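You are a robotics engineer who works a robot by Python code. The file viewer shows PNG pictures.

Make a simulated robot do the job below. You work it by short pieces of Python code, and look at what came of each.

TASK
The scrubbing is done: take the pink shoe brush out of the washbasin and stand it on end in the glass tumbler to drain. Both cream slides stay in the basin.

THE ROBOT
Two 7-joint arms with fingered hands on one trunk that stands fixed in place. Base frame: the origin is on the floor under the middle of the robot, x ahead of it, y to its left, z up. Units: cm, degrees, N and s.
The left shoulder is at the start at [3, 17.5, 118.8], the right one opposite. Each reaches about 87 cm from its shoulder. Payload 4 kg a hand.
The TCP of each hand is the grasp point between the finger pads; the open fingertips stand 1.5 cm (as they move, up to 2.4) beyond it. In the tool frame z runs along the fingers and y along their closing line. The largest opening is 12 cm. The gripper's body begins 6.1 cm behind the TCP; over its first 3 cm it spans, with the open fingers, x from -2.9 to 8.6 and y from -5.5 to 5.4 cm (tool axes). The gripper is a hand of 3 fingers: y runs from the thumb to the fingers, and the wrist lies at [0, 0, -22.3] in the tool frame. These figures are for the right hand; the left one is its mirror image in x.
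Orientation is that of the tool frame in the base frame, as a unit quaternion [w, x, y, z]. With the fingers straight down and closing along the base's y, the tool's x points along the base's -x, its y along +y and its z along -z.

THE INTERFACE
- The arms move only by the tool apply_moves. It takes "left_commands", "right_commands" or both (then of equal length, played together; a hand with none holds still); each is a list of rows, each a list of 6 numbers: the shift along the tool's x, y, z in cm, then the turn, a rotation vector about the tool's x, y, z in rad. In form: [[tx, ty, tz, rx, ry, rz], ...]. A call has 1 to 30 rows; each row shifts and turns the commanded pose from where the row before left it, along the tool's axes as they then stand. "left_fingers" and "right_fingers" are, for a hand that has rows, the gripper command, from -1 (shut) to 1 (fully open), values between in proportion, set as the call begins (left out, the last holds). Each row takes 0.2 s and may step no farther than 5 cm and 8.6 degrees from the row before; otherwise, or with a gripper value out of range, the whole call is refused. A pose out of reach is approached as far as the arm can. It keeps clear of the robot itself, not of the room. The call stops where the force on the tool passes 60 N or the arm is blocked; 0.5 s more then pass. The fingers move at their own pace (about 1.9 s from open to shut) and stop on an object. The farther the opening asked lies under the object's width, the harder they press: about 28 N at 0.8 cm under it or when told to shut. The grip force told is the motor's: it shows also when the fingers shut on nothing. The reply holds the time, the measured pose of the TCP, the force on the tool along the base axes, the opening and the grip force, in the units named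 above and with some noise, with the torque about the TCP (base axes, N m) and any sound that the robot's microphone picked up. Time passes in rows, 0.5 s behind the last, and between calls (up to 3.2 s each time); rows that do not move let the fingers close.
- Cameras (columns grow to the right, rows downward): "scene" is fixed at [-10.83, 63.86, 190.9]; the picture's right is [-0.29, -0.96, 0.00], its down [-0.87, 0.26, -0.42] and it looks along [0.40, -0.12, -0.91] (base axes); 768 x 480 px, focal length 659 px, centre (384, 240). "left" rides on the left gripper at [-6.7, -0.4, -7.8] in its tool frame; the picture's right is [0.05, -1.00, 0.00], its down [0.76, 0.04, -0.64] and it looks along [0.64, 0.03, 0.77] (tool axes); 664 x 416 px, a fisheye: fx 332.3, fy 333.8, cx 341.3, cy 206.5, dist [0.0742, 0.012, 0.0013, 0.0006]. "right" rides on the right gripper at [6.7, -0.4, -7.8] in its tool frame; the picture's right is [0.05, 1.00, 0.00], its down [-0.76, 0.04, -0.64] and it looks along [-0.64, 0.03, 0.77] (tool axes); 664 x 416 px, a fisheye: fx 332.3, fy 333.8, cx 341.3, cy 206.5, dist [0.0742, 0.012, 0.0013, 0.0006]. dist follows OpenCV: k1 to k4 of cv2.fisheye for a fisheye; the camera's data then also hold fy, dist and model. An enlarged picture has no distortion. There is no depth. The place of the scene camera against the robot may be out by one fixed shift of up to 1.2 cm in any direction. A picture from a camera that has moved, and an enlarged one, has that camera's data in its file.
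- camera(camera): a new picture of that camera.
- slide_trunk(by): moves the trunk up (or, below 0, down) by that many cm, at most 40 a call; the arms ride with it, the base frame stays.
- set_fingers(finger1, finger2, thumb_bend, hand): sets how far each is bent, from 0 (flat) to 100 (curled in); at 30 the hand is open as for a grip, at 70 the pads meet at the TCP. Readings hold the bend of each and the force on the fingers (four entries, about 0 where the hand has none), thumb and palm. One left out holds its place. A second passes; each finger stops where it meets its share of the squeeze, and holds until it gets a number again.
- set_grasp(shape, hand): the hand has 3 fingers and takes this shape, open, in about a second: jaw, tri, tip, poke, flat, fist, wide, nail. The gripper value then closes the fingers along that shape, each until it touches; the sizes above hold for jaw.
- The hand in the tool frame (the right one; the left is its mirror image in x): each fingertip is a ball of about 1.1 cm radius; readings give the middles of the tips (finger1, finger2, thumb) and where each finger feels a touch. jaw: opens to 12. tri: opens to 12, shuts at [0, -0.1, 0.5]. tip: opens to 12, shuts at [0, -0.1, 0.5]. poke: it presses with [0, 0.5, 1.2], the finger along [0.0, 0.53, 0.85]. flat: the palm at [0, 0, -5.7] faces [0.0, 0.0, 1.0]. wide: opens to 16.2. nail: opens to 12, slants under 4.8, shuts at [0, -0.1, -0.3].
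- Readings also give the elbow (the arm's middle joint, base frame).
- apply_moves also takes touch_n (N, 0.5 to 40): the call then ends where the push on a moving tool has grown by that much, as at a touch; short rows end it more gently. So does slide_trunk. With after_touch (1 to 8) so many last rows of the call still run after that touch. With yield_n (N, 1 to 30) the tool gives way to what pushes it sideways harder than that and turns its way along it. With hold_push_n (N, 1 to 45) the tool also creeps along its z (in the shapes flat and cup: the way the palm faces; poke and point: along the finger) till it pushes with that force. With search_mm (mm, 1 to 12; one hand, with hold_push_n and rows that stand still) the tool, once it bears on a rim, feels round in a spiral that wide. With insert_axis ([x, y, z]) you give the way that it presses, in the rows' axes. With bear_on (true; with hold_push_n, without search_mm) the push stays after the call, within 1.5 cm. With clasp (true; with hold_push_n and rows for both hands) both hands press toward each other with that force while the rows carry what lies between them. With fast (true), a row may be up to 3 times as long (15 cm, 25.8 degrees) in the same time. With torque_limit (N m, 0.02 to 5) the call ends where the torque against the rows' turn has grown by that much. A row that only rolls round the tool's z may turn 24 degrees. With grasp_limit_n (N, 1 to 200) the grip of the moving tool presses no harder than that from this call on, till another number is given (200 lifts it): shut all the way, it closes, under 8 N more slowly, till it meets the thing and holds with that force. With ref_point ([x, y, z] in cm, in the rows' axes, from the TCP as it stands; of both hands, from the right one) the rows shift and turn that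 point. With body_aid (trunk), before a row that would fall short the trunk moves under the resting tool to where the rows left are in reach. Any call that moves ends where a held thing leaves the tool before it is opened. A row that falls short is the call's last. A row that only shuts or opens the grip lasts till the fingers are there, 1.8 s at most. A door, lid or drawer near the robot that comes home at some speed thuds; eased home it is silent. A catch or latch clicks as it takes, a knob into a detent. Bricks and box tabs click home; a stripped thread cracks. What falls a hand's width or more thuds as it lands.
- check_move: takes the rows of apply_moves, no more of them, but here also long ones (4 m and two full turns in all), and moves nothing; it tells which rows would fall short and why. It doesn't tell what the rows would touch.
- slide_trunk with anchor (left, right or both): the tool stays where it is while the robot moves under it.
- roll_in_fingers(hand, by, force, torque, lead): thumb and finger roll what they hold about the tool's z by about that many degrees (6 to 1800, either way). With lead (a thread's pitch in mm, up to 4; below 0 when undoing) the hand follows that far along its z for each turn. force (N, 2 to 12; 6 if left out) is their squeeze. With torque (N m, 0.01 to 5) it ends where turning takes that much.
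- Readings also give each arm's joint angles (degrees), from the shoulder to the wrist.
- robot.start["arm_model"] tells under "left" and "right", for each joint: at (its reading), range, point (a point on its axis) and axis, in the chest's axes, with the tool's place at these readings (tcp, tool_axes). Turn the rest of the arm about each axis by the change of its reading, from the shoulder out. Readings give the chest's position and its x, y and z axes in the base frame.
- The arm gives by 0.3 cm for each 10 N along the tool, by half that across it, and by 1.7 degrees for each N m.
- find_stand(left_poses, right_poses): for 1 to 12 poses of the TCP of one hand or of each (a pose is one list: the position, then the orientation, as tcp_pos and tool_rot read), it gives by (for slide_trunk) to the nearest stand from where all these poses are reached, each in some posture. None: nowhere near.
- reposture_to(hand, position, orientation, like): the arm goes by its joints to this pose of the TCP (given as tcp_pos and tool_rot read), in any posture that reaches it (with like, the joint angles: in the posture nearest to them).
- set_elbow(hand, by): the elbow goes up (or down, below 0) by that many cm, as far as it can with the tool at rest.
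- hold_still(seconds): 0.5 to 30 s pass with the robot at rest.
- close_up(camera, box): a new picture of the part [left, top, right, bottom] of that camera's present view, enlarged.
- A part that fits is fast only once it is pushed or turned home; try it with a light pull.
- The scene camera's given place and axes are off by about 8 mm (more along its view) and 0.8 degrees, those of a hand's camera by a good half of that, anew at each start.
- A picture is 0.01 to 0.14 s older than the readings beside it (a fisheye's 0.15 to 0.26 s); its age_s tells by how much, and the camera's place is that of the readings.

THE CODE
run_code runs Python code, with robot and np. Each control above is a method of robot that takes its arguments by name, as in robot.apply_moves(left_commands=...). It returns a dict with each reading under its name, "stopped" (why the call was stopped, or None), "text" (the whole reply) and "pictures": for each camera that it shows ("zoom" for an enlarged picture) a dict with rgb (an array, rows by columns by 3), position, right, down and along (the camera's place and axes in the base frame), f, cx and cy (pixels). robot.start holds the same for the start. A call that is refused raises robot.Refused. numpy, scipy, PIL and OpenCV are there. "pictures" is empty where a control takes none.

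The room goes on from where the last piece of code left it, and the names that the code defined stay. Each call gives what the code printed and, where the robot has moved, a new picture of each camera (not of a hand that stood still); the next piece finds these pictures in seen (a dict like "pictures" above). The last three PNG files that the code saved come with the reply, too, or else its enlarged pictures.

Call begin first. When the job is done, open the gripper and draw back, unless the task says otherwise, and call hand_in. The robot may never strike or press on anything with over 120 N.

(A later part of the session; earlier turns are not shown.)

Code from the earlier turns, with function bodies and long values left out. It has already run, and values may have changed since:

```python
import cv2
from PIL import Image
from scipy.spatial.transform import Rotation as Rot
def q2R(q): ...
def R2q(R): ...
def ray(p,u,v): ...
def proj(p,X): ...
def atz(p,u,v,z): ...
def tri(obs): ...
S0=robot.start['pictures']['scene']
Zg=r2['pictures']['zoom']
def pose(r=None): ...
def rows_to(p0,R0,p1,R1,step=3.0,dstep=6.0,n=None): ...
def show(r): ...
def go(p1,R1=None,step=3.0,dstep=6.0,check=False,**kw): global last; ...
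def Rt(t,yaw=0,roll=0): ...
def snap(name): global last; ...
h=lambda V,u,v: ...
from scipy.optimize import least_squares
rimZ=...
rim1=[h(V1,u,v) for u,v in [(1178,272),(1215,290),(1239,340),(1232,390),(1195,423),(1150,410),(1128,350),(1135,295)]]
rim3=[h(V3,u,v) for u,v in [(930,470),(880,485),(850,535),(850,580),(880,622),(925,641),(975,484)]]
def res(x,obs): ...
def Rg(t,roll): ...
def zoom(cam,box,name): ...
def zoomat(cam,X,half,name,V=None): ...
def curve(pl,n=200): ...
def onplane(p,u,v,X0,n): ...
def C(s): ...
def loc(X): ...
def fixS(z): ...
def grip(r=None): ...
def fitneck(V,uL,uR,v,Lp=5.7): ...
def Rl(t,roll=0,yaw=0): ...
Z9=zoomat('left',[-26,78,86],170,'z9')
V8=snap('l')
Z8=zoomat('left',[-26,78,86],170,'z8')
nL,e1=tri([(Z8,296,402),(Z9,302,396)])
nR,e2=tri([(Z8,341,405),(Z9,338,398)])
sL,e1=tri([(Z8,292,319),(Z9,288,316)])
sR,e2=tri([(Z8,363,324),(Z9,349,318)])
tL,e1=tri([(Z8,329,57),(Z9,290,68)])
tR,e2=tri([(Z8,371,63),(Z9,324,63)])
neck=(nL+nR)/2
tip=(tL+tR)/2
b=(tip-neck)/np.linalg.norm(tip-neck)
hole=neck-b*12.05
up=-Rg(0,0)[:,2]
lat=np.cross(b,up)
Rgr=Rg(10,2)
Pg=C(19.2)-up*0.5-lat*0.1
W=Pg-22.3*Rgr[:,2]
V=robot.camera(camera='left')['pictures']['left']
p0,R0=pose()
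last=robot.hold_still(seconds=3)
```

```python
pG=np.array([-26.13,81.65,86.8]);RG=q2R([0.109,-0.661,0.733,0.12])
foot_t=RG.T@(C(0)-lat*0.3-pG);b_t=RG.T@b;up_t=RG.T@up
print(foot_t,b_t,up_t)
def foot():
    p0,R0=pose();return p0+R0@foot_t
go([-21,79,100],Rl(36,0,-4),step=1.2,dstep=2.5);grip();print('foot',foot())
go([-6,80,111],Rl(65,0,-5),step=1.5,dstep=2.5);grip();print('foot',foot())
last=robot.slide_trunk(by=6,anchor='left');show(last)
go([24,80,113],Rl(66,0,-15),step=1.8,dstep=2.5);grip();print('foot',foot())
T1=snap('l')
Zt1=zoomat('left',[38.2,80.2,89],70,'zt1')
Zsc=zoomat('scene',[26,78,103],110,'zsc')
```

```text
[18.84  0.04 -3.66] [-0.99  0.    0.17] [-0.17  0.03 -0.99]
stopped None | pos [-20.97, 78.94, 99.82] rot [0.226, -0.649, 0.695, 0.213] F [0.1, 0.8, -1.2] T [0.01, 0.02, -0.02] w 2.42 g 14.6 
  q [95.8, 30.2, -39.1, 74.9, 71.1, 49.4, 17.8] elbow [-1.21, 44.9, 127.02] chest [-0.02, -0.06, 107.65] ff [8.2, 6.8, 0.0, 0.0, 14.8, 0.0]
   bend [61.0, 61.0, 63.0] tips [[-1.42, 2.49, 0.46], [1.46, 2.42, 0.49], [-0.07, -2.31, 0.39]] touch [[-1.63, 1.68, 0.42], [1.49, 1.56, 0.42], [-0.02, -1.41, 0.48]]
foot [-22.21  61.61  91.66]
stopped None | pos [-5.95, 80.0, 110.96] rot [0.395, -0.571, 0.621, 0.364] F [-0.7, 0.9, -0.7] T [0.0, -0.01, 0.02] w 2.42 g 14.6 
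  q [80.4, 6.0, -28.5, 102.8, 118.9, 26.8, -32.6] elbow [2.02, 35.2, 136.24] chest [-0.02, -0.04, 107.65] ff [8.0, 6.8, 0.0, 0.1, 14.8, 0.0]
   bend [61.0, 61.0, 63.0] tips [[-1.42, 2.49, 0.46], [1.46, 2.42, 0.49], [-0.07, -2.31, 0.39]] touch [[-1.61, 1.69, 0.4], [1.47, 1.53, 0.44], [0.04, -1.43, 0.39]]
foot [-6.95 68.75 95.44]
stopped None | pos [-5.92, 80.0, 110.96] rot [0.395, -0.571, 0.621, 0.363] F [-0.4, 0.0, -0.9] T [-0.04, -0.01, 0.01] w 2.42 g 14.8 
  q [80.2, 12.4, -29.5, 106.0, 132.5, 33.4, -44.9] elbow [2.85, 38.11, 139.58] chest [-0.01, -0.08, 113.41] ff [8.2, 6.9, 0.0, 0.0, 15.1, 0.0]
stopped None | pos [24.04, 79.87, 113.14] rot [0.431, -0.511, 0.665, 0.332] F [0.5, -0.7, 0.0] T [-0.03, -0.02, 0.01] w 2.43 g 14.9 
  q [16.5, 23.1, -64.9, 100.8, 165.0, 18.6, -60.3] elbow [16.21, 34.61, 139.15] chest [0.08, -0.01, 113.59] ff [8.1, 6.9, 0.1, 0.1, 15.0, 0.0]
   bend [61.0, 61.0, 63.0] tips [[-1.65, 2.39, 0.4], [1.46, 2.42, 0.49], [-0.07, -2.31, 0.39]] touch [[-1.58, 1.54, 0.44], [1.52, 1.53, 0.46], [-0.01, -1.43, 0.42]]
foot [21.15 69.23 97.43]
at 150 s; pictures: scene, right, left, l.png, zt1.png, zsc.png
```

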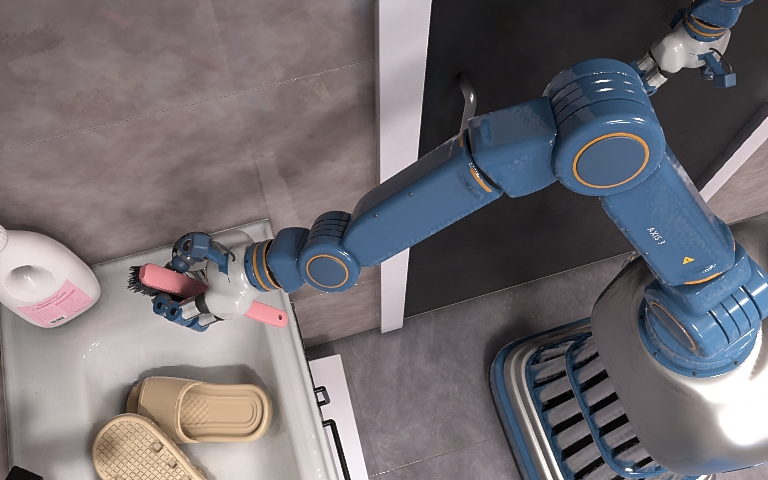

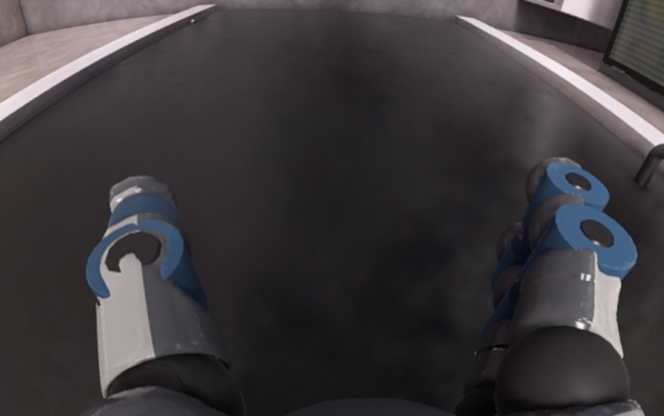

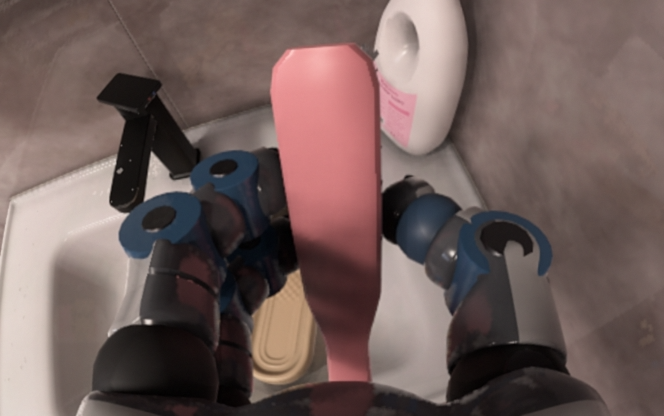

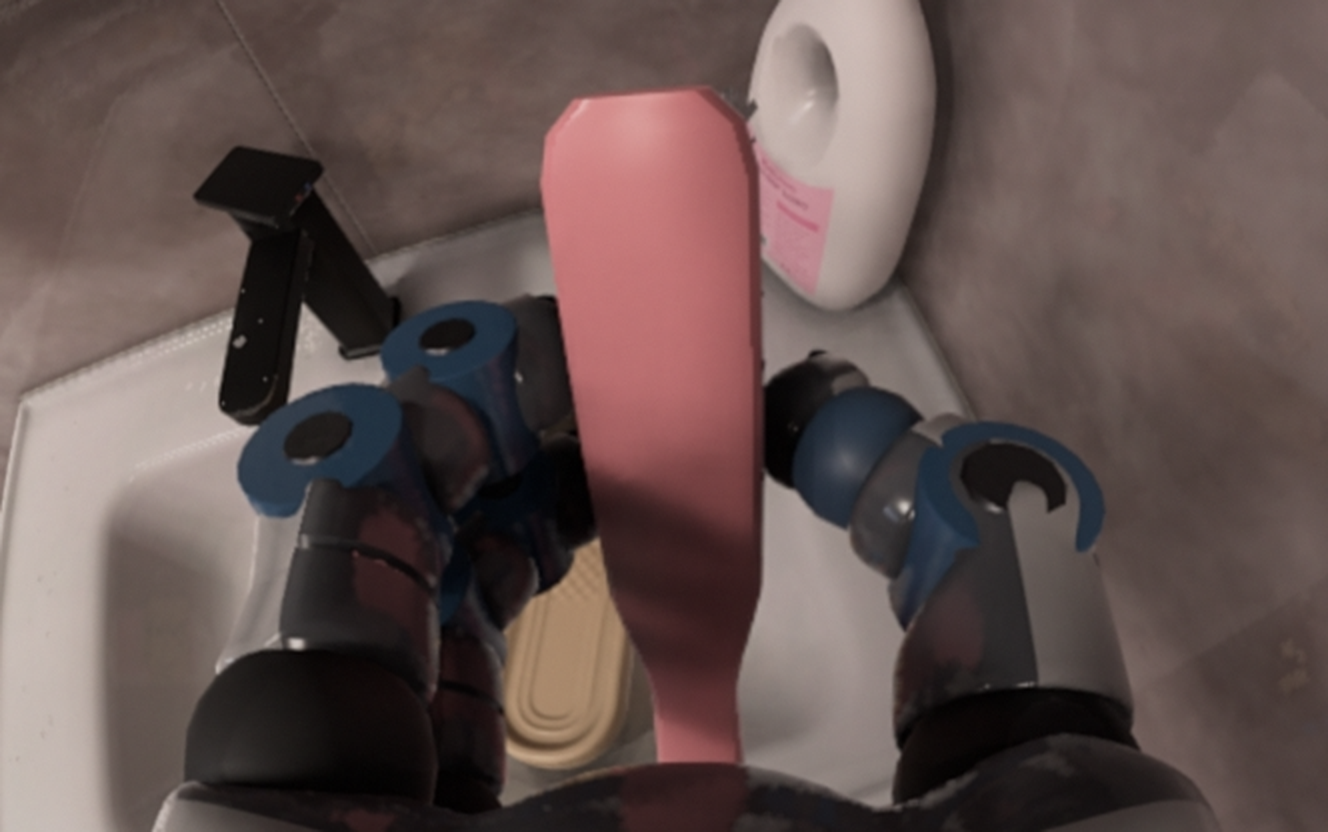

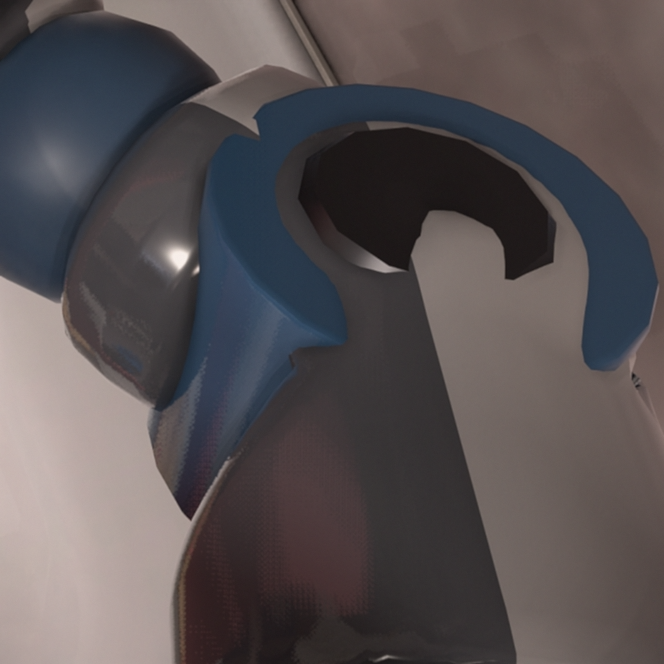

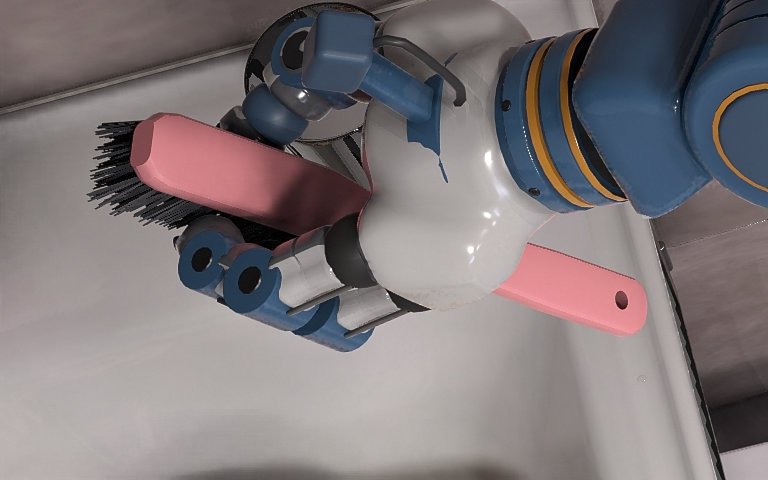

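```python
Zgf=fixS(Zg)
base=[(Zgf,u,v) for u,v in [(350,406),(385,411),(425,404),(460,383),(485,350),(493,320)]]
rimS=[(Zgf,u,v) for _,u,v in rimZ]
inb=[(Zgf,u,v) for u,v in [(300,320),(310,282),(340,250),(380,233),(415,231),(440,237)]]
def res2(x,w=1):
    c=x[:2]
    return res([c[0],c[1],x[2],x[3]],rimS)+res([c[0],c[1],84.3,x[4]],base)+list(w*np.array(res([c[0],c[1],x[2],x[3]],rim1+rim3)))
for w in (0,0.5,1):
    s=least_squares(res2,[38.3,80.2,92,3.5,3.1],args=(w,));print(s.x,np.abs(s.fun).max())
s2=least_squares(lambda y:res([s.x[0],s.x[1],y[0],y[1]],inb),[85,2.8]);print('inner bottom z,r',s2.x,s2.fun)
p0,R0=pose()
hl=foot()+R0@(b_t*1.6+up_t*0.5)
print(proj(fixS(Zsc),hl),'seen (622,299)')
o,d=ray(fixS(Zsc),622,299);X=o+d*((hl-o)@d);print(X-hl,R0.T@(X-hl))
tp=foot()+R0@(b_t*24.1+up_t*0.5);o,d=ray(fixS(Zsc),152,138);X=o+d*((tp-o)@d);print(X-tp,R0.T@(X-tp))
```

```text
[38.42 80.17 92.37  3.57  3.17] 0.07374746093742601
[38.77 80.28 91.49  3.6   3.46] 0.2579090498715002
[38.68 80.24 91.4   3.59  3.38] 0.35360395248652887
inner bottom z,r [84.32  3.  ] [-0.    0.04  0.01 -0.03 -0.03  0.  ]
[601.58 301.05] seen (622,299)
[-0.12 -0.83 -0.1 ] [ 0.43 -0.09 -0.72]
[0.17 0.   0.09] [-0.1  -0.17  0.01]
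at 150 s; pictures: none, as the robot has not moved
```

```python
print('wall line',[atz(Zgf,u,v,84.9) for u,v in [(0,236),(220,178),(420,125),(725,42)]])
o,d=ray(fixS(S0),470,100);print('handle',[o+d*(x-o[0])/d[0] for x in (38,41,44)])
o,d=ray(fixS(S0),458,168);print('handle',[o+d*(x-o[0])/d[0] for x in (38,41,44)])
foot_t=foot_t+np.array([0.15,0,-0.4]);b_t=(np.array([-4.9,0.08,0.45])-foot_t);b_t/=np.linalg.norm(b_t);print(foot_t,b_t)
tin=np.degrees(np.arcsin(b_t[2]));print(tin)
def Rp(lean,yaw=-84):
    return Rot.from_euler('y',lean,degrees=True).as_matrix()@Rot.from_euler('z',yaw,degrees=True).as_matrix()@Rt(90+tin)
def byfoot(F,R): return np.array(F,float)-R@foot_t
way=[(np.array([24,79,114.]),Rl(66,0,-70)),(byfoot([30,80.2,95.5],Rp(8)),Rp(8)),(byfoot([37.8,80.2,94],Rp(4)),Rp(4)),(byfoot([37.8,80.2,85],Rp(4)),Rp(4)),(byfoot([36.2,80.2,84.7],Rp(13)),Rp(13))]
p0,R0=pose();rows=[]
for P,R in way:
    print(P,R@b_t,P-22.3*R[:,2]);rows+=rows_to(p0,R0,P,R,step=5,dstep=10);p0,R0=P,R
print(len(rows));print(robot.check_move(left_commands=rows)['text'])
def rpose(): return np.array(last['right_tcp_pos'],float),q2R(last['right_tool_rot'])
RR=Rl(30,0,-8);PR=np.array([27,22,102.])
p0,R0=rpose();print(p0);print(robot.check_move(right_commands=rows_to(p0,R0,PR,RR))['text'])
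```

```text
wall line [array([44.85, 91.94, 84.9 ]), array([44.84, 84.71, 84.9 ]), array([44.84, 78.04, 84.9 ]), array([44.91, 67.66, 84.9 ])]
handle [array([ 38.  ,  35.61, 115.82]), array([ 41.  ,  33.95, 111.33]), array([ 44.  ,  32.29, 106.85])]
handle [array([38.  , 35.39, 97.57]), array([41.  , 33.72, 91.99]), array([44.  , 32.06, 86.41])]
[18.99  0.04 -4.06] [-0.98  0.    0.19]
10.695850986274065
[ 24.  79. 114.] [0.53 0.2  0.82] [  4.86  72.03 123.07]
[ 33.17  80.2  114.66] [0.14 0.   0.99] [ 11.01  77.91 113.59]
[ 39.62  80.2  113.33] [0.07 0.   1.  ] [ 17.59  77.91 110.73]
[ 39.62  80.2  104.33] [0.07 0.   1.  ] [ 17.59  77.91 101.73]
[ 41.02  80.2  103.51] [0.22 0.   0.97] [ 18.86  77.91 104.38]
15
every row is in reach
left fingertips at the last pose, as now bent (base frame): [[41.3, 82.6, 105.2], [41.3, 82.6, 102.1], [41.7, 77.9, 103.5]]
[ 37.82   2.17 107.29]
every row is in reach
right fingertips at the last pose, as now bent (base frame): [[19.9, 22.0, 100.8], [20.2, 24.6, 102.3], [34.1, 21.3, 101.7]]
at 150 s; pictures: scene
```

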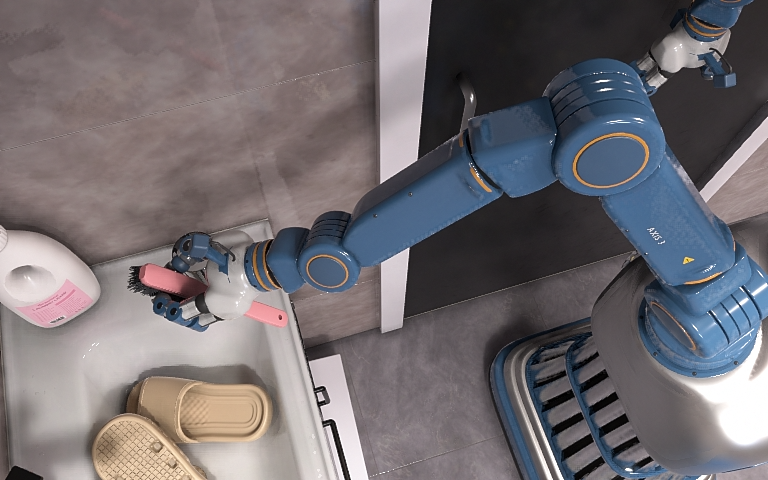

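```python
def rgo(p1,R1=None,step=3.0,dstep=6.0,**kw):
    global last
    p0,R0=rpose()
    if R1 is None:R1=R0
    rows=rows_to(p0,R0,p1,R1,step,dstep)
    for i in range(0,len(rows),30):
        last=robot.apply_moves(right_commands=rows[i:i+30],**kw)
        if last['stopped']:break
    print('right',last['stopped'],last['right_tcp_pos'],last['right_force'],last['right_joint angles'],last['right_elbow'])
rgo([29,5,106]);rgo(PR,RR)
go(*way[0],step=1.5,dstep=3);grip()
go(*way[1],step=1.2,dstep=2.5);grip();print('foot',foot())
last=robot.hold_still(seconds=0.7)
Zr=zoomat('right',[35,80,98],90,'zr')
Zsc=zoomat('scene',[33,80,100],110,'zsc')
```

```text
right None [28.97, 5.15, 106.32] [-0.5, 1.0, -0.2] [-50.8, 23.1, -6.0, 121.6, -15.3, 50.8, -33.7] [13.55, -15.9, 145.41]
right None [26.91, 22.04, 101.76] [0.2, -0.3, 0.1] [-36.6, 37.9, 18.7, 122.7, -36.9, 13.6, -86.9] [20.7, -11.7, 141.2]
stopped None | pos [24.26, 79.02, 113.9] rot [0.537, -0.142, 0.827, 0.09] F [-0.5, -0.4, -0.9] T [-0.02, 0.0, -0.03] w 2.43 g 15.0 
  q [60.5, 30.1, -43.3, 73.7, 95.1, 74.6, -21.5] elbow [10.41, 43.47, 133.65] chest [-0.01, 0.08, 113.58] ff [8.1, 7.0, 0.0, 0.1, 15.0, 0.0]
   bend [61.0, 61.0, 63.0] tips [[-1.65, 2.39, 0.4], [1.46, 2.42, 0.49], [-0.07, -2.31, 0.39]] touch [[-1.55, 1.61, 0.45], [1.48, 1.62, 0.46], [-0.02, -1.46, 0.46]]
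stopped None | pos [32.98, 80.26, 114.81] rot [0.723, -0.033, 0.689, 0.046] F [-0.6, 1.2, -1.1] T [-0.06, -0.01, -0.02] w 2.42 g 15.1 
  q [70.4, 47.3, -27.0, 51.7, 114.8, 86.7, -26.5] elbow [10.28, 48.77, 123.81] chest [-0.01, 0.04, 113.59] ff [8.2, 7.0, 0.1, 0.1, 15.2, 0.1]
   bend [61.0, 61.0, 63.0] tips [[-1.65, 2.39, 0.4], [1.46, 2.42, 0.49], [-0.07, -2.31, 0.39]] touch [[-1.61, 1.64, 0.42], [1.53, 1.55, 0.48], [-0.03, -1.38, 0.41]]
foot [29.83 80.25 95.65]
at 162 s; pictures: scene, right, left, zr.png, zsc.png
```

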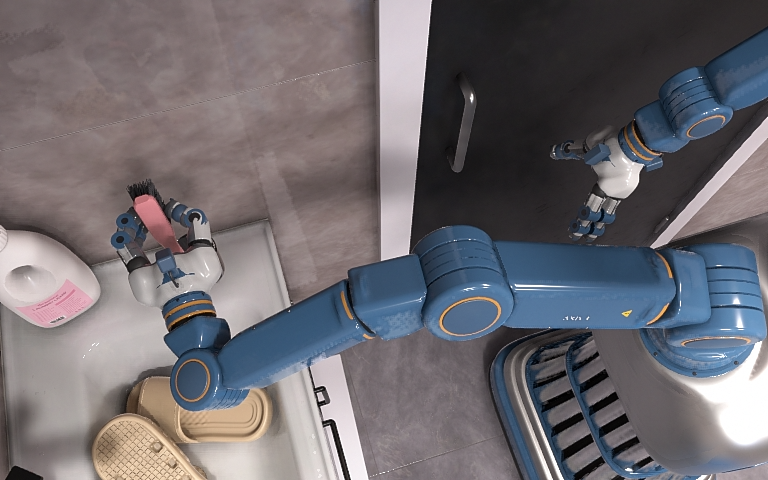

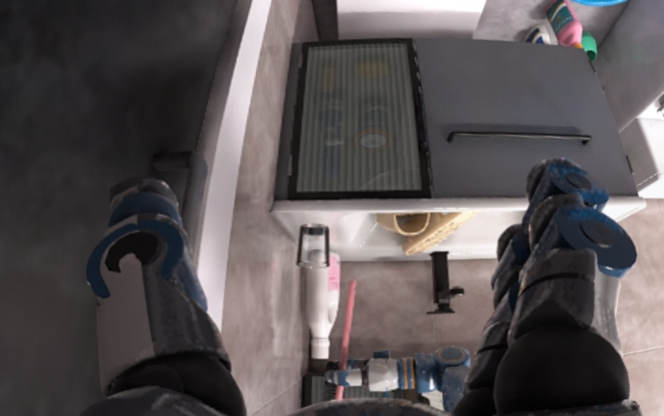

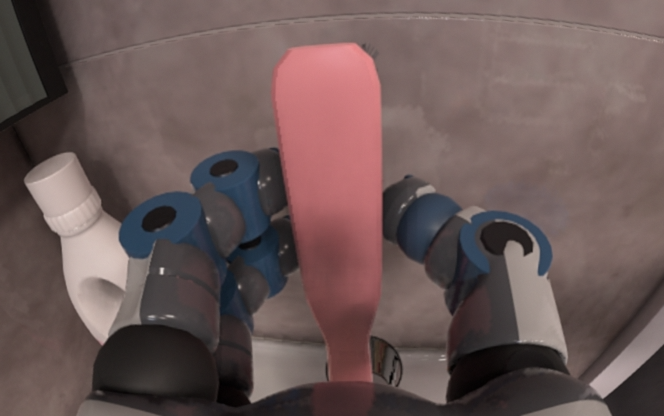

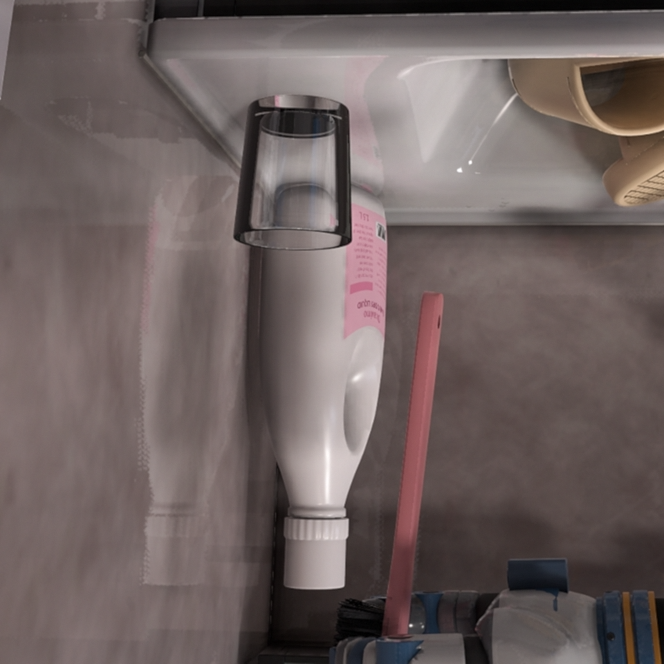

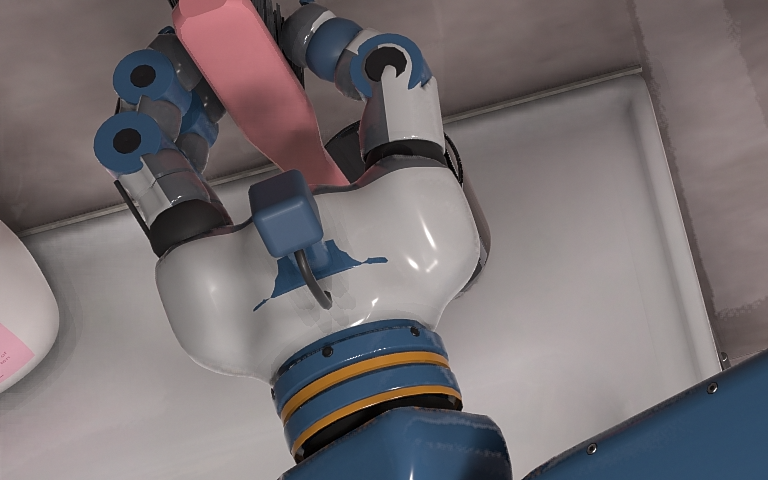

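```python
def aty(p,u,v,y):
    o,d=ray(p,u,v);return o+d*(y-o[1])/d[1]
for n,(u,v) in dict(foot=(433,293),rimL=(234,238),rimR=(352,238),baseL=(248,104),baseR=(349,107),shaft=(396,630),inb=(297,124)).items():print(n,aty(Zr,u,v,80.2))
print('foot model',foot())
Zl=zoom('left',[300,320,420,400],'zl')
im=Zl['rgb'].copy()
for a in np.arange(0,360,10):
    u,v=proj(Zl,[38.45+3.56*np.cos(np.radians(a)),80.2+3.56*np.sin(np.radians(a)),92.35]);cv2.circle(im,(int(round(u)),int(round(v))),2,(0,255,0),-1)
Image.fromarray(im).save('zl.png')
```

```text
foot [29.64 80.2  96.31]
rimL [41.66 80.2  93.21]
rimR [34.51 80.2  93.14]
baseL [41.38 80.2  84.81]
baseR [35.   80.2  85.01]
shaft [ 31.4   80.2  113.97]
inb [38.2 80.2 86.1]
foot model [29.82 80.24 95.64]
at 162 s; pictures: zl.png
```

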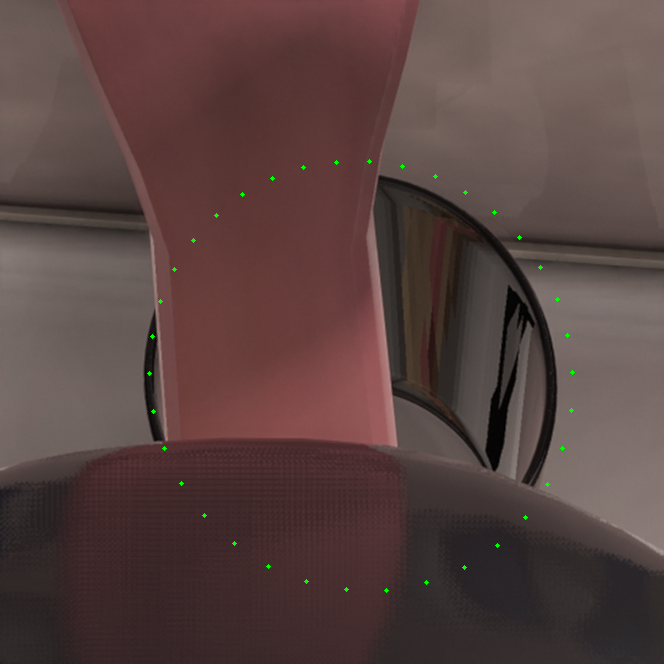

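```python
def side(name='zr',X=[38,80,97],half=80):
    z=zoomat('right',X,half,name);Image.fromarray(z['rgb'][::-1,::-1]).save(name+'.png');return z
def fl(z,u,v):
    H_,W_=z['rgb'].shape[:2];return aty(z,W_-1-u,H_-1-v,80.35)+np.array([0.18,0,-0.67])
R=Rp(5);go(byfoot([37.7,80.35,94.3],R),R,step=0.8,dstep=1.5);last=robot.hold_still(seconds=0.7);print('foot',foot());grip()
Zr=side(X=[38,80,102],half=100)
```

```text
stopped None | pos [39.84, 80.48, 113.21] rot [0.741, -0.03, 0.67, 0.042] F [-0.2, 0.4, 0.2] T [0.0, 0.02, -0.02] w 2.42 g 15.1 
  q [67.5, 54.4, -23.3, 41.4, 117.0, 79.8, -25.4] elbow [12.67, 49.2, 120.01] chest [-0.01, 0.05, 113.59] ff [8.1, 6.9, 0.0, 0.1, 15.1, 0.0]
foot [37.69 80.55 93.91]
   bend [61.0, 61.0, 63.0] tips [[-1.65, 2.39, 0.4], [1.46, 2.42, 0.49], [-0.07, -2.31, 0.39]] touch [[-1.61, 1.6, 0.42], [1.55, 1.58, 0.5], [0.08, -1.41, 0.45]]
at 165 s; pictures: scene, left, zr.png
```

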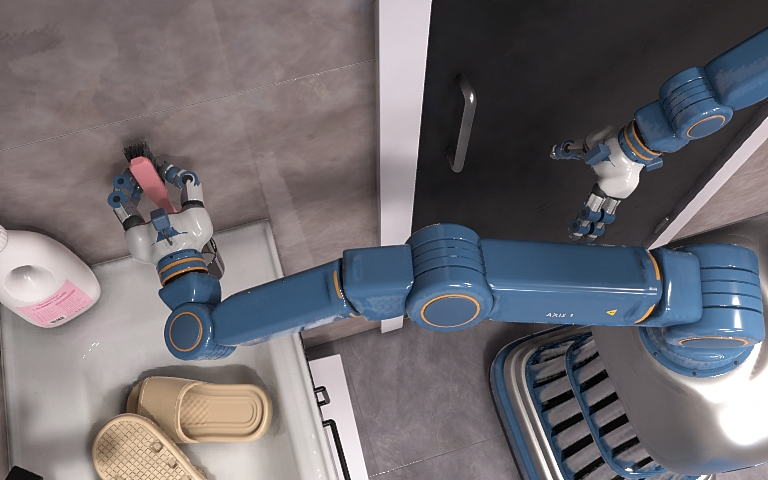

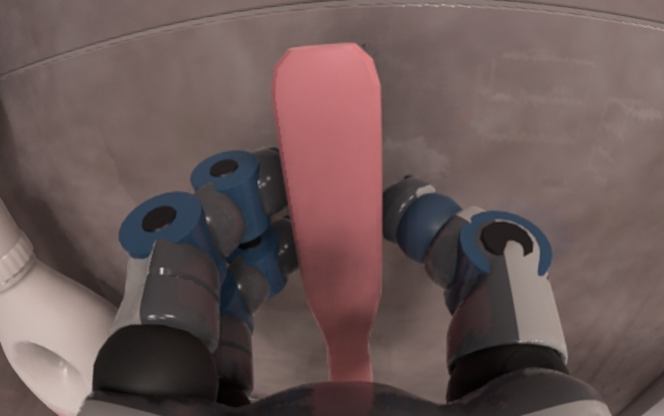

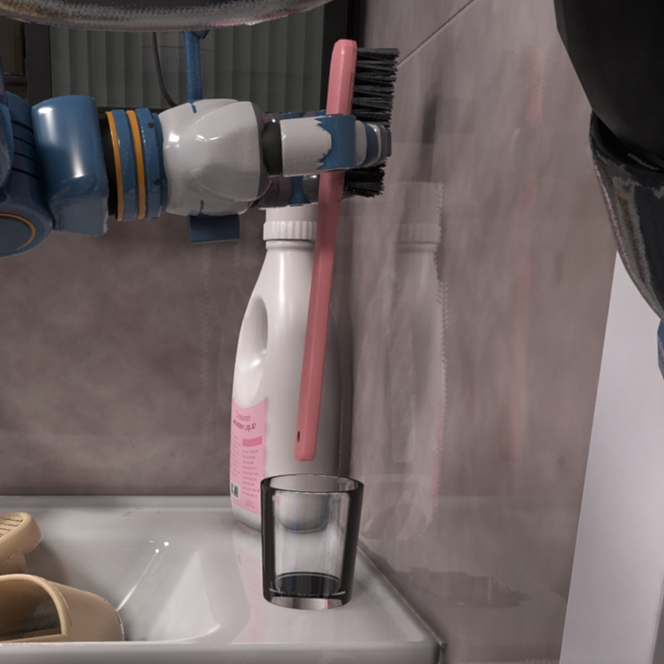

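```python
for n,(u,v) in dict(foot=(305,460),tip=(345,40),bristle=(398,50),brlow=(383,195)).items():print(n,fl(Zr,u,v))
R=Rp(7);go(byfoot([37.4,80.35,87.2],R),R,step=0.5,dstep=1,touch_n=2);last=robot.hold_still(seconds=0.7);print('foot',foot());grip()
Zr2=side('zr2',X=[38,80,89],half=40)
Zr=side(X=[38,80,98],half=90)
```

```text
foot [37.77 80.35 94.11]
tip [ 38.89  80.35 119.03]
bristle [ 42.15  80.35 118.64]
brlow [ 41.87  80.35 110.69]
stopped None | pos [40.35, 80.23, 106.65] rot [0.728, -0.026, 0.684, 0.039] F [0.2, -0.4, -0.3] T [0.0, -0.04, 0.03] w 2.42 g 14.8 
  q [69.3, 62.0, -22.2, 35.9, 116.1, 79.0, -27.9] elbow [12.74, 49.18, 115.19] chest [-0.01, 0.06, 113.58] ff [8.1, 7.0, 0.0, 0.1, 15.1, 0.1]
foot [37.45 80.3  87.46]
   bend [61.0, 61.0, 63.0] tips [[-1.65, 2.39, 0.4], [1.46, 2.42, 0.49], [-0.07, -2.31, 0.39]] touch [[-1.6, 1.66, 0.33], [1.52, 1.58, 0.51], [-0.03, -1.39, 0.4]]
at 169 s; pictures: scene, left, zr2.png, zr.png
```

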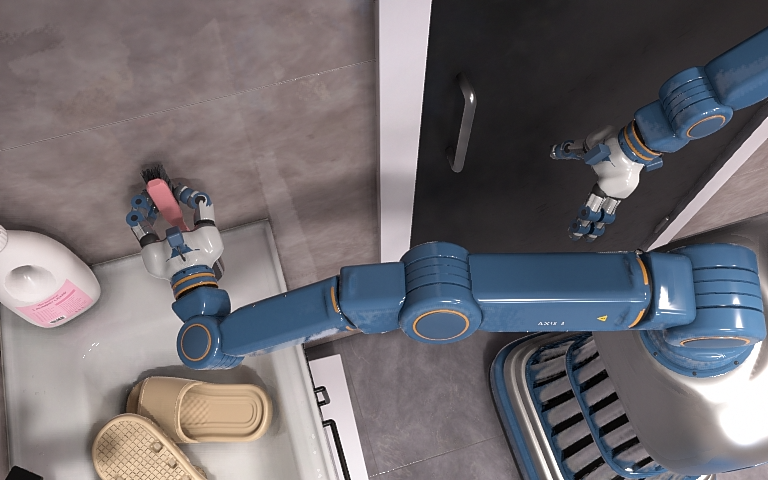

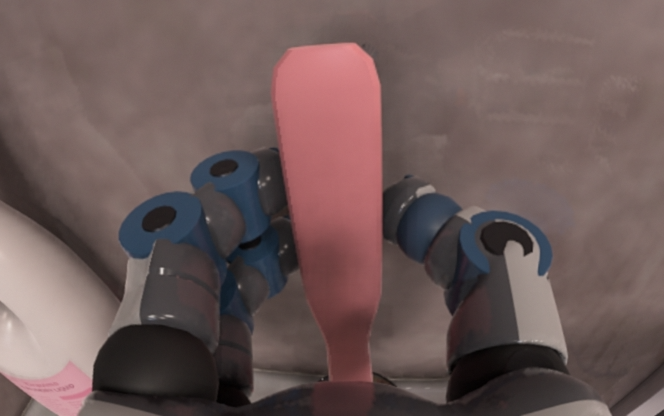

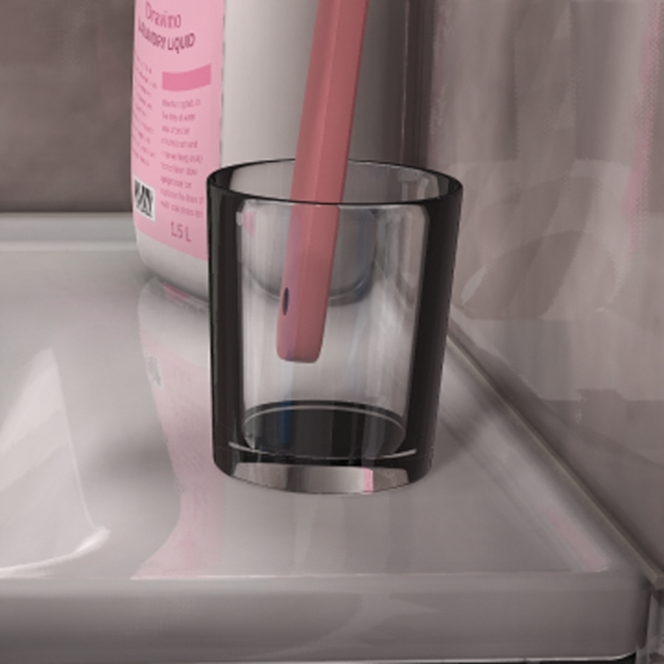

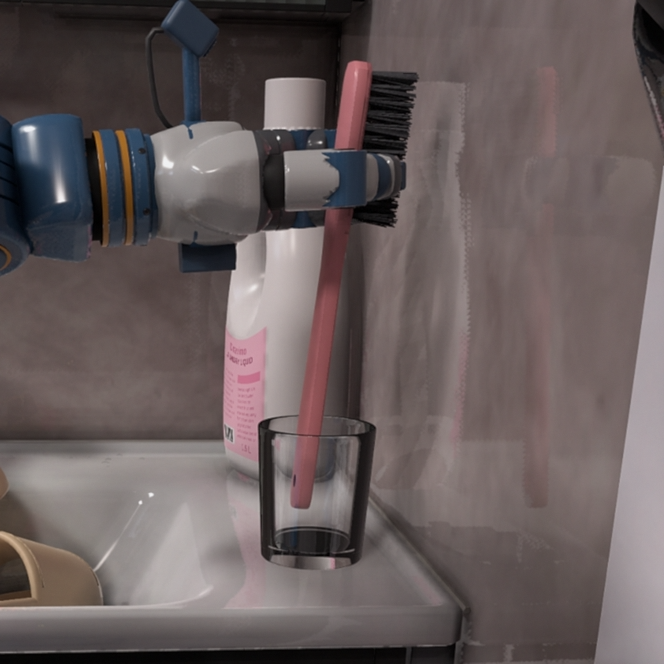

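```python
for n,(u,v) in dict(foot=(300,508),footrefl=(538,505),tip=(359,62),tiprefl=(547,67),bristle=(417,75)).items():print(n,fl(Zr,u,v))
for n,(u,v) in dict(foot=(298,361),inL=(240,432),inR=(407,436),outL=(215,462),outR=(432,468),rimL=(208,180),rimR=(464,186)).items():print(n,fl(Zr2,u,v))
R=Rp(12);go(byfoot([36.6,80.35,86.6],R),R,step=0.3,dstep=0.8,touch_n=2);last=robot.hold_still(seconds=0.7);print('foot',foot(),last['left_mean force'])
p0,R0=pose()
go(p0+[0,0,-2.2],R0,step=0.12,touch_n=2);last=robot.hold_still(seconds=1);print('foot',foot(),last['left_mean force'],last['left_torque']);grip()
Zr2=side('zr2',X=[38,80,89],half=40)
Zr=side(X=[38,80,98],half=90)
```

```text
foot [37.55 80.35 87.44]
footrefl [52.67 80.35 87.67]
tip [ 39.56  80.35 112.37]
tiprefl [ 50.11  80.35 112.47]
bristle [ 42.83  80.35 111.83]
foot [37.54 80.35 87.45]
inL [35.96 80.35 85.35]
inR [40.83 80.35 85.24]
outL [35.27 80.35 84.46]
outR [41.63 80.35 84.27]
rimL [34.77 80.35 92.58]
rimR [41.98 80.35 92.48]
stopped None | pos [41.13, 80.36, 105.43] rot [0.699, -0.029, 0.714, 0.042] F [0.2, 0.4, -1.9] T [0.01, 0.04, -0.02] w 2.42 g 14.3 
  q [67.9, 61.7, -24.0, 36.1, 113.3, 76.3, -26.5] elbow [13.27, 49.22, 115.83] chest [-0.01, 0.07, 113.58] ff [7.8, 7.4, 0.0, 0.0, 15.2, 0.0]
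foot [36.68 80.33 86.54] [0.1, 0.06, -0.37]
stopped stopped in row 12 (left hand): the force on the tool changed by as much as was asked; the commanded pose now lies on the row's line, as far along as the tool got | pos [41.17, 80.31, 104.34] rot [0.7, -0.029, 0.713, 0.041] F [0.1, -0.4, 1.1] T [-0.01, 0.03, 0.0] w 2.38 g 14.4 
  q [68.7, 63.9, -23.5, 33.4, 113.3, 75.8, -26.3] elbow [13.22, 49.51, 114.36] chest [-0.01, 0.04, 113.58] ff [7.5, 7.2, 0.1, 0.1, 14.7, 0.1]
foot [36.59 80.31 85.28] [0.41, -0.07, 1.24] [0.04, -0.03, -0.02]
   bend [61.0, 61.0, 63.0] tips [[-1.5, 2.46, 0.38], [1.45, 2.43, 0.53], [-0.07, -2.31, 0.39]] touch [[-1.6, 1.58, 0.43], [1.5, 1.66, 0.49], [0.0, -1.38, 0.4]]
at 176 s; pictures: scene, left, zr2.png, zr.png
```

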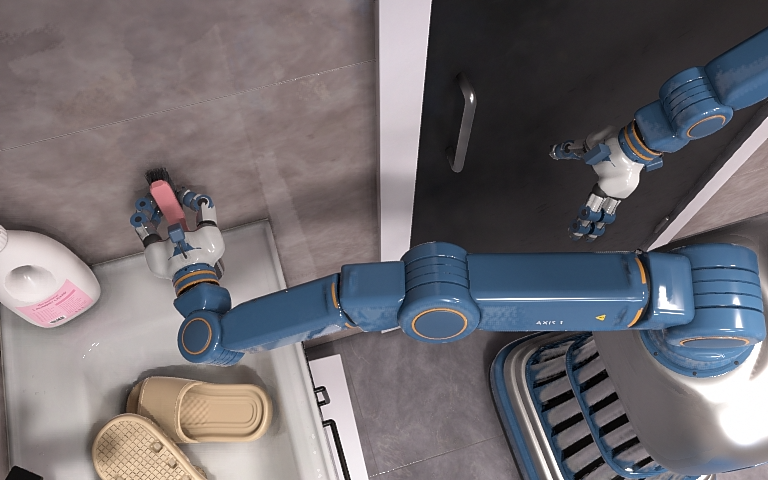

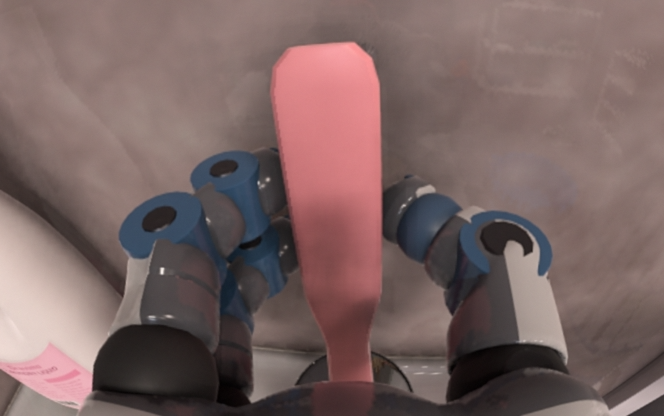

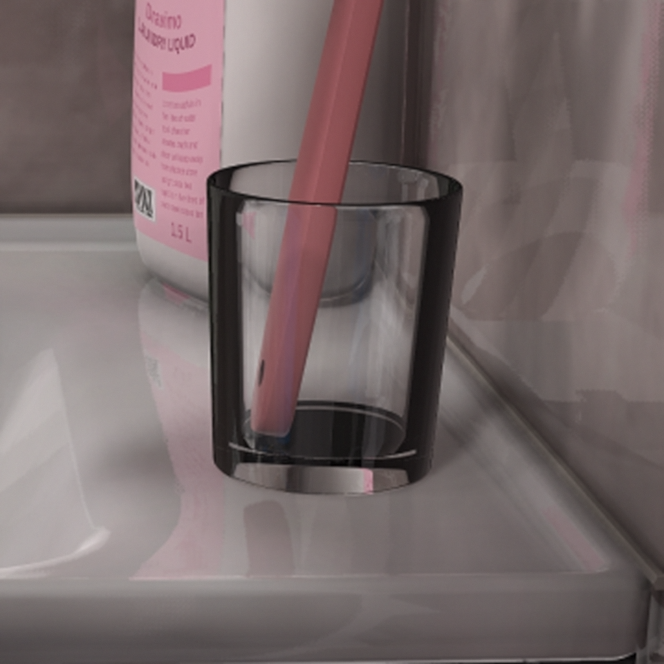

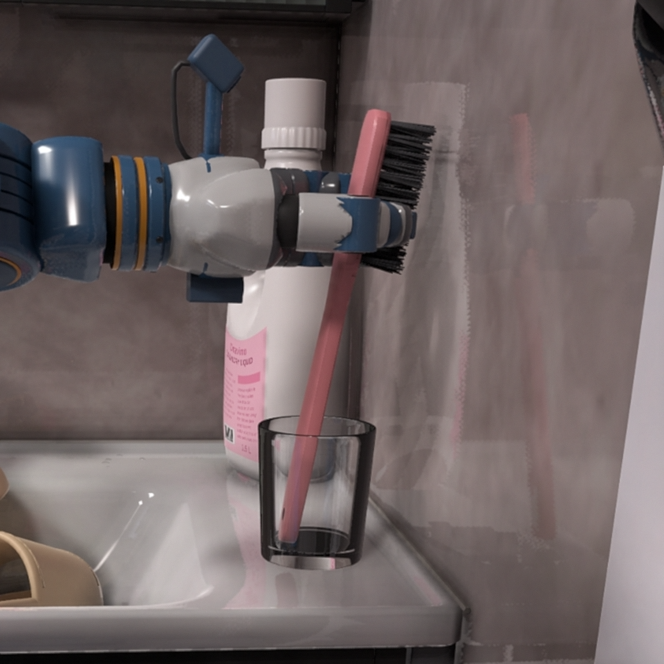

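```python
V=seen['left']
for (u,v),(ur,vr) in (((321,44),(368,111)),((345,312),(336,262)),((350,362),(327,300))):
    X=fl(Zr,ur,vr);o,d=ray(V,u,v)
    n=np.array([np.cos(np.radians(11)),0,-np.sin(np.radians(11))]);Y=o+d*((X-o)@n)/(d@n);print(X,Y)
p0,R0=pose();F=foot();print(F,R0@b_t)
Rn=Rot.from_euler('y',2.4,degrees=True).as_matrix()@R0
go(byfoot(F+[-0.05,0,0.06],Rn),Rn,step=0.1,dstep=0.25,touch_n=2);last=robot.hold_still(seconds=1);print('foot',foot(),last['left_mean force'],last['left_torque']);grip()
Zr=side(X=[38,80,98],half=90)
Zr3=side('zr3',X=[43,80,107],half=40)
```

```text
[ 40.24  80.35 109.96] [ 40.1   80.25 109.29]
[ 38.93  80.35 101.98] [ 38.87  80.16 101.68]
[38.52 80.35 99.86] [38.34 80.11 98.92]
[36.59 80.31 85.28] [0.2  0.   0.98]
stopped None | pos [41.71, 80.33, 104.14] rot [0.685, -0.031, 0.726, 0.046] F [-0.3, 0.0, -0.8] T [-0.01, 0.04, 0.0] w 2.37 g 15.1 
  q [67.5, 62.7, -24.3, 34.8, 112.0, 74.2, -26.2] elbow [13.33, 49.12, 115.26] chest [-0.01, 0.07, 113.58] ff [7.0, 7.5, 0.0, 0.0, 14.5, 0.1]
foot [36.62 80.27 85.38] [-0.02, 0.01, -0.01] [-0.02, 0.0, 0.01]
   bend [61.0, 61.0, 63.0] tips [[-1.61, 2.32, 0.43], [1.45, 2.43, 0.53], [-0.07, -2.31, 0.39]] touch [[-1.54, 1.54, 0.38], [1.47, 1.59, 0.5], [-0.1, -1.36, 0.39]]
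at 179 s; pictures: scene, left, zr.png, zr3.png
```

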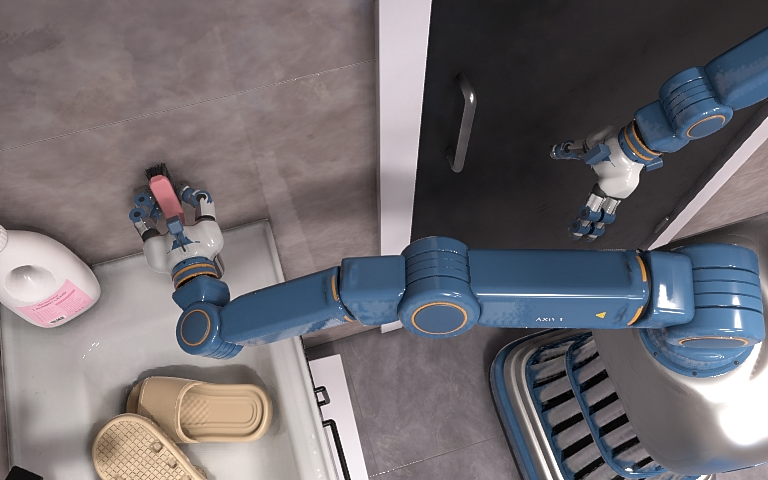

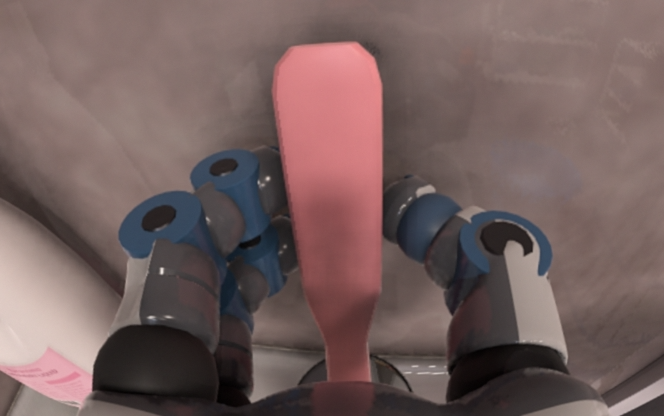

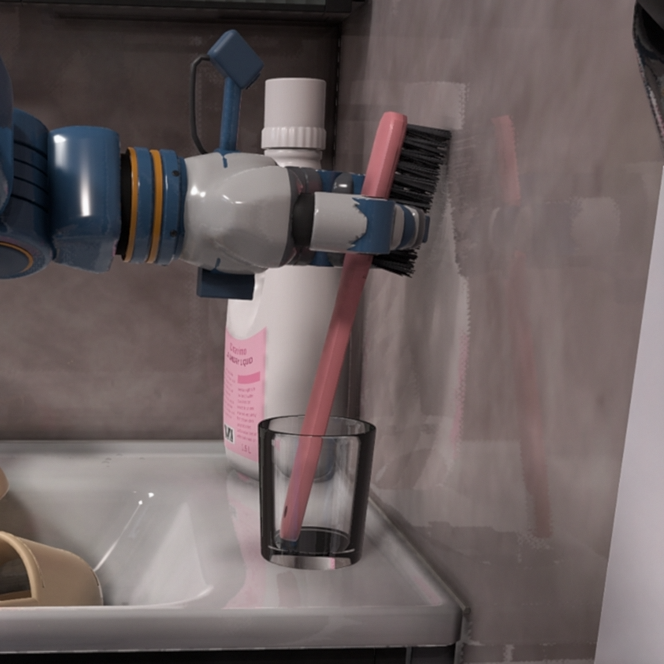

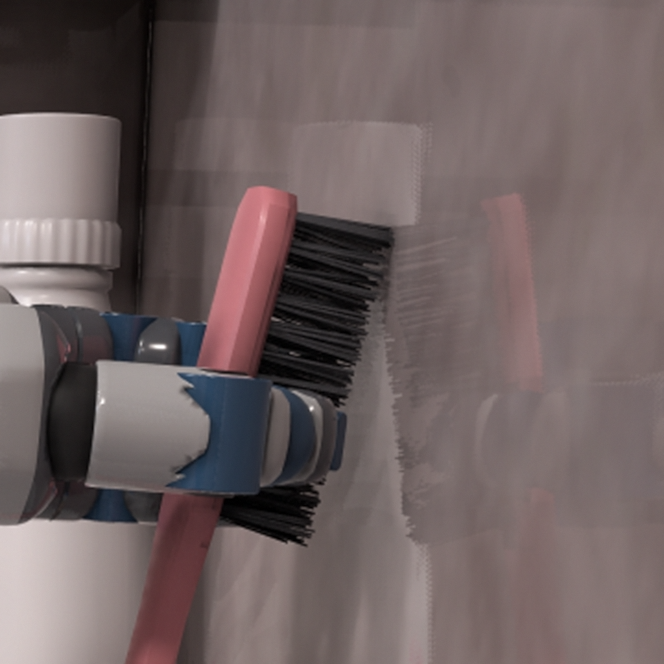

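```python
last=robot.apply_moves(left_commands=[[0]*6]*4,left_fingers=-1,grasp_limit_n=3);grip()
last=robot.apply_moves(left_commands=[[0]*6]*8,left_fingers=-0.35);show(last);grip()
Za1=zoom('left',[150,0,530,380],'za1')
last=robot.hold_still(seconds=8);show(last);grip()
Za2=zoom('left',[150,0,530,380],'za2')
Zr=side(X=[38,80,98],half=90)
```

```text
bend [61.0, 61.0, 63.0] tips [[-1.63, 2.48, 0.54], [1.54, 2.47, 0.47], [0.0, -2.5, 0.4]] touch [[-1.58, 1.63, 0.39], [1.57, 1.54, 0.53], [-0.05, -1.34, 0.4]]
stopped None | pos [41.75, 80.33, 104.1] rot [0.686, -0.03, 0.726, 0.046] F [0.3, -0.3, -0.5] T [0.0, 0.0, 0.02] w 4.0 g 0.1 
  q [67.5, 62.9, -24.3, 34.5, 112.1, 74.1, -26.1] elbow [13.43, 49.07, 115.47] chest [-0.01, 0.06, 113.58] ff [0.0, 0.0, 0.0, 0.0, 0.0, 0.0]
   bend [57.0, 57.0, 57.0] tips [[-1.49, 2.99, 0.52], [1.46, 2.94, 0.44], [0.02, -3.24, 0.29]] touch None
stopped None | pos [41.75, 80.33, 104.1] rot [0.686, -0.03, 0.726, 0.046] F [-0.4, 0.1, 0.3] T [0.0, 0.02, 0.06] w 4.0 g 0.1 
  q [67.5, 62.9, -24.3, 34.5, 112.1, 74.1, -26.1] elbow [13.43, 49.07, 115.47] chest [-0.01, 0.06, 113.58] ff [0.0, 0.0, 0.0, 0.1, 0.1, 0.0]
   bend [57.0, 57.0, 57.0] tips [[-1.49, 2.99, 0.52], [1.46, 2.94, 0.44], [0.02, -3.24, 0.29]] touch None
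at 190 s; pictures: scene, left, za1.png, za2.png, zr.png
```

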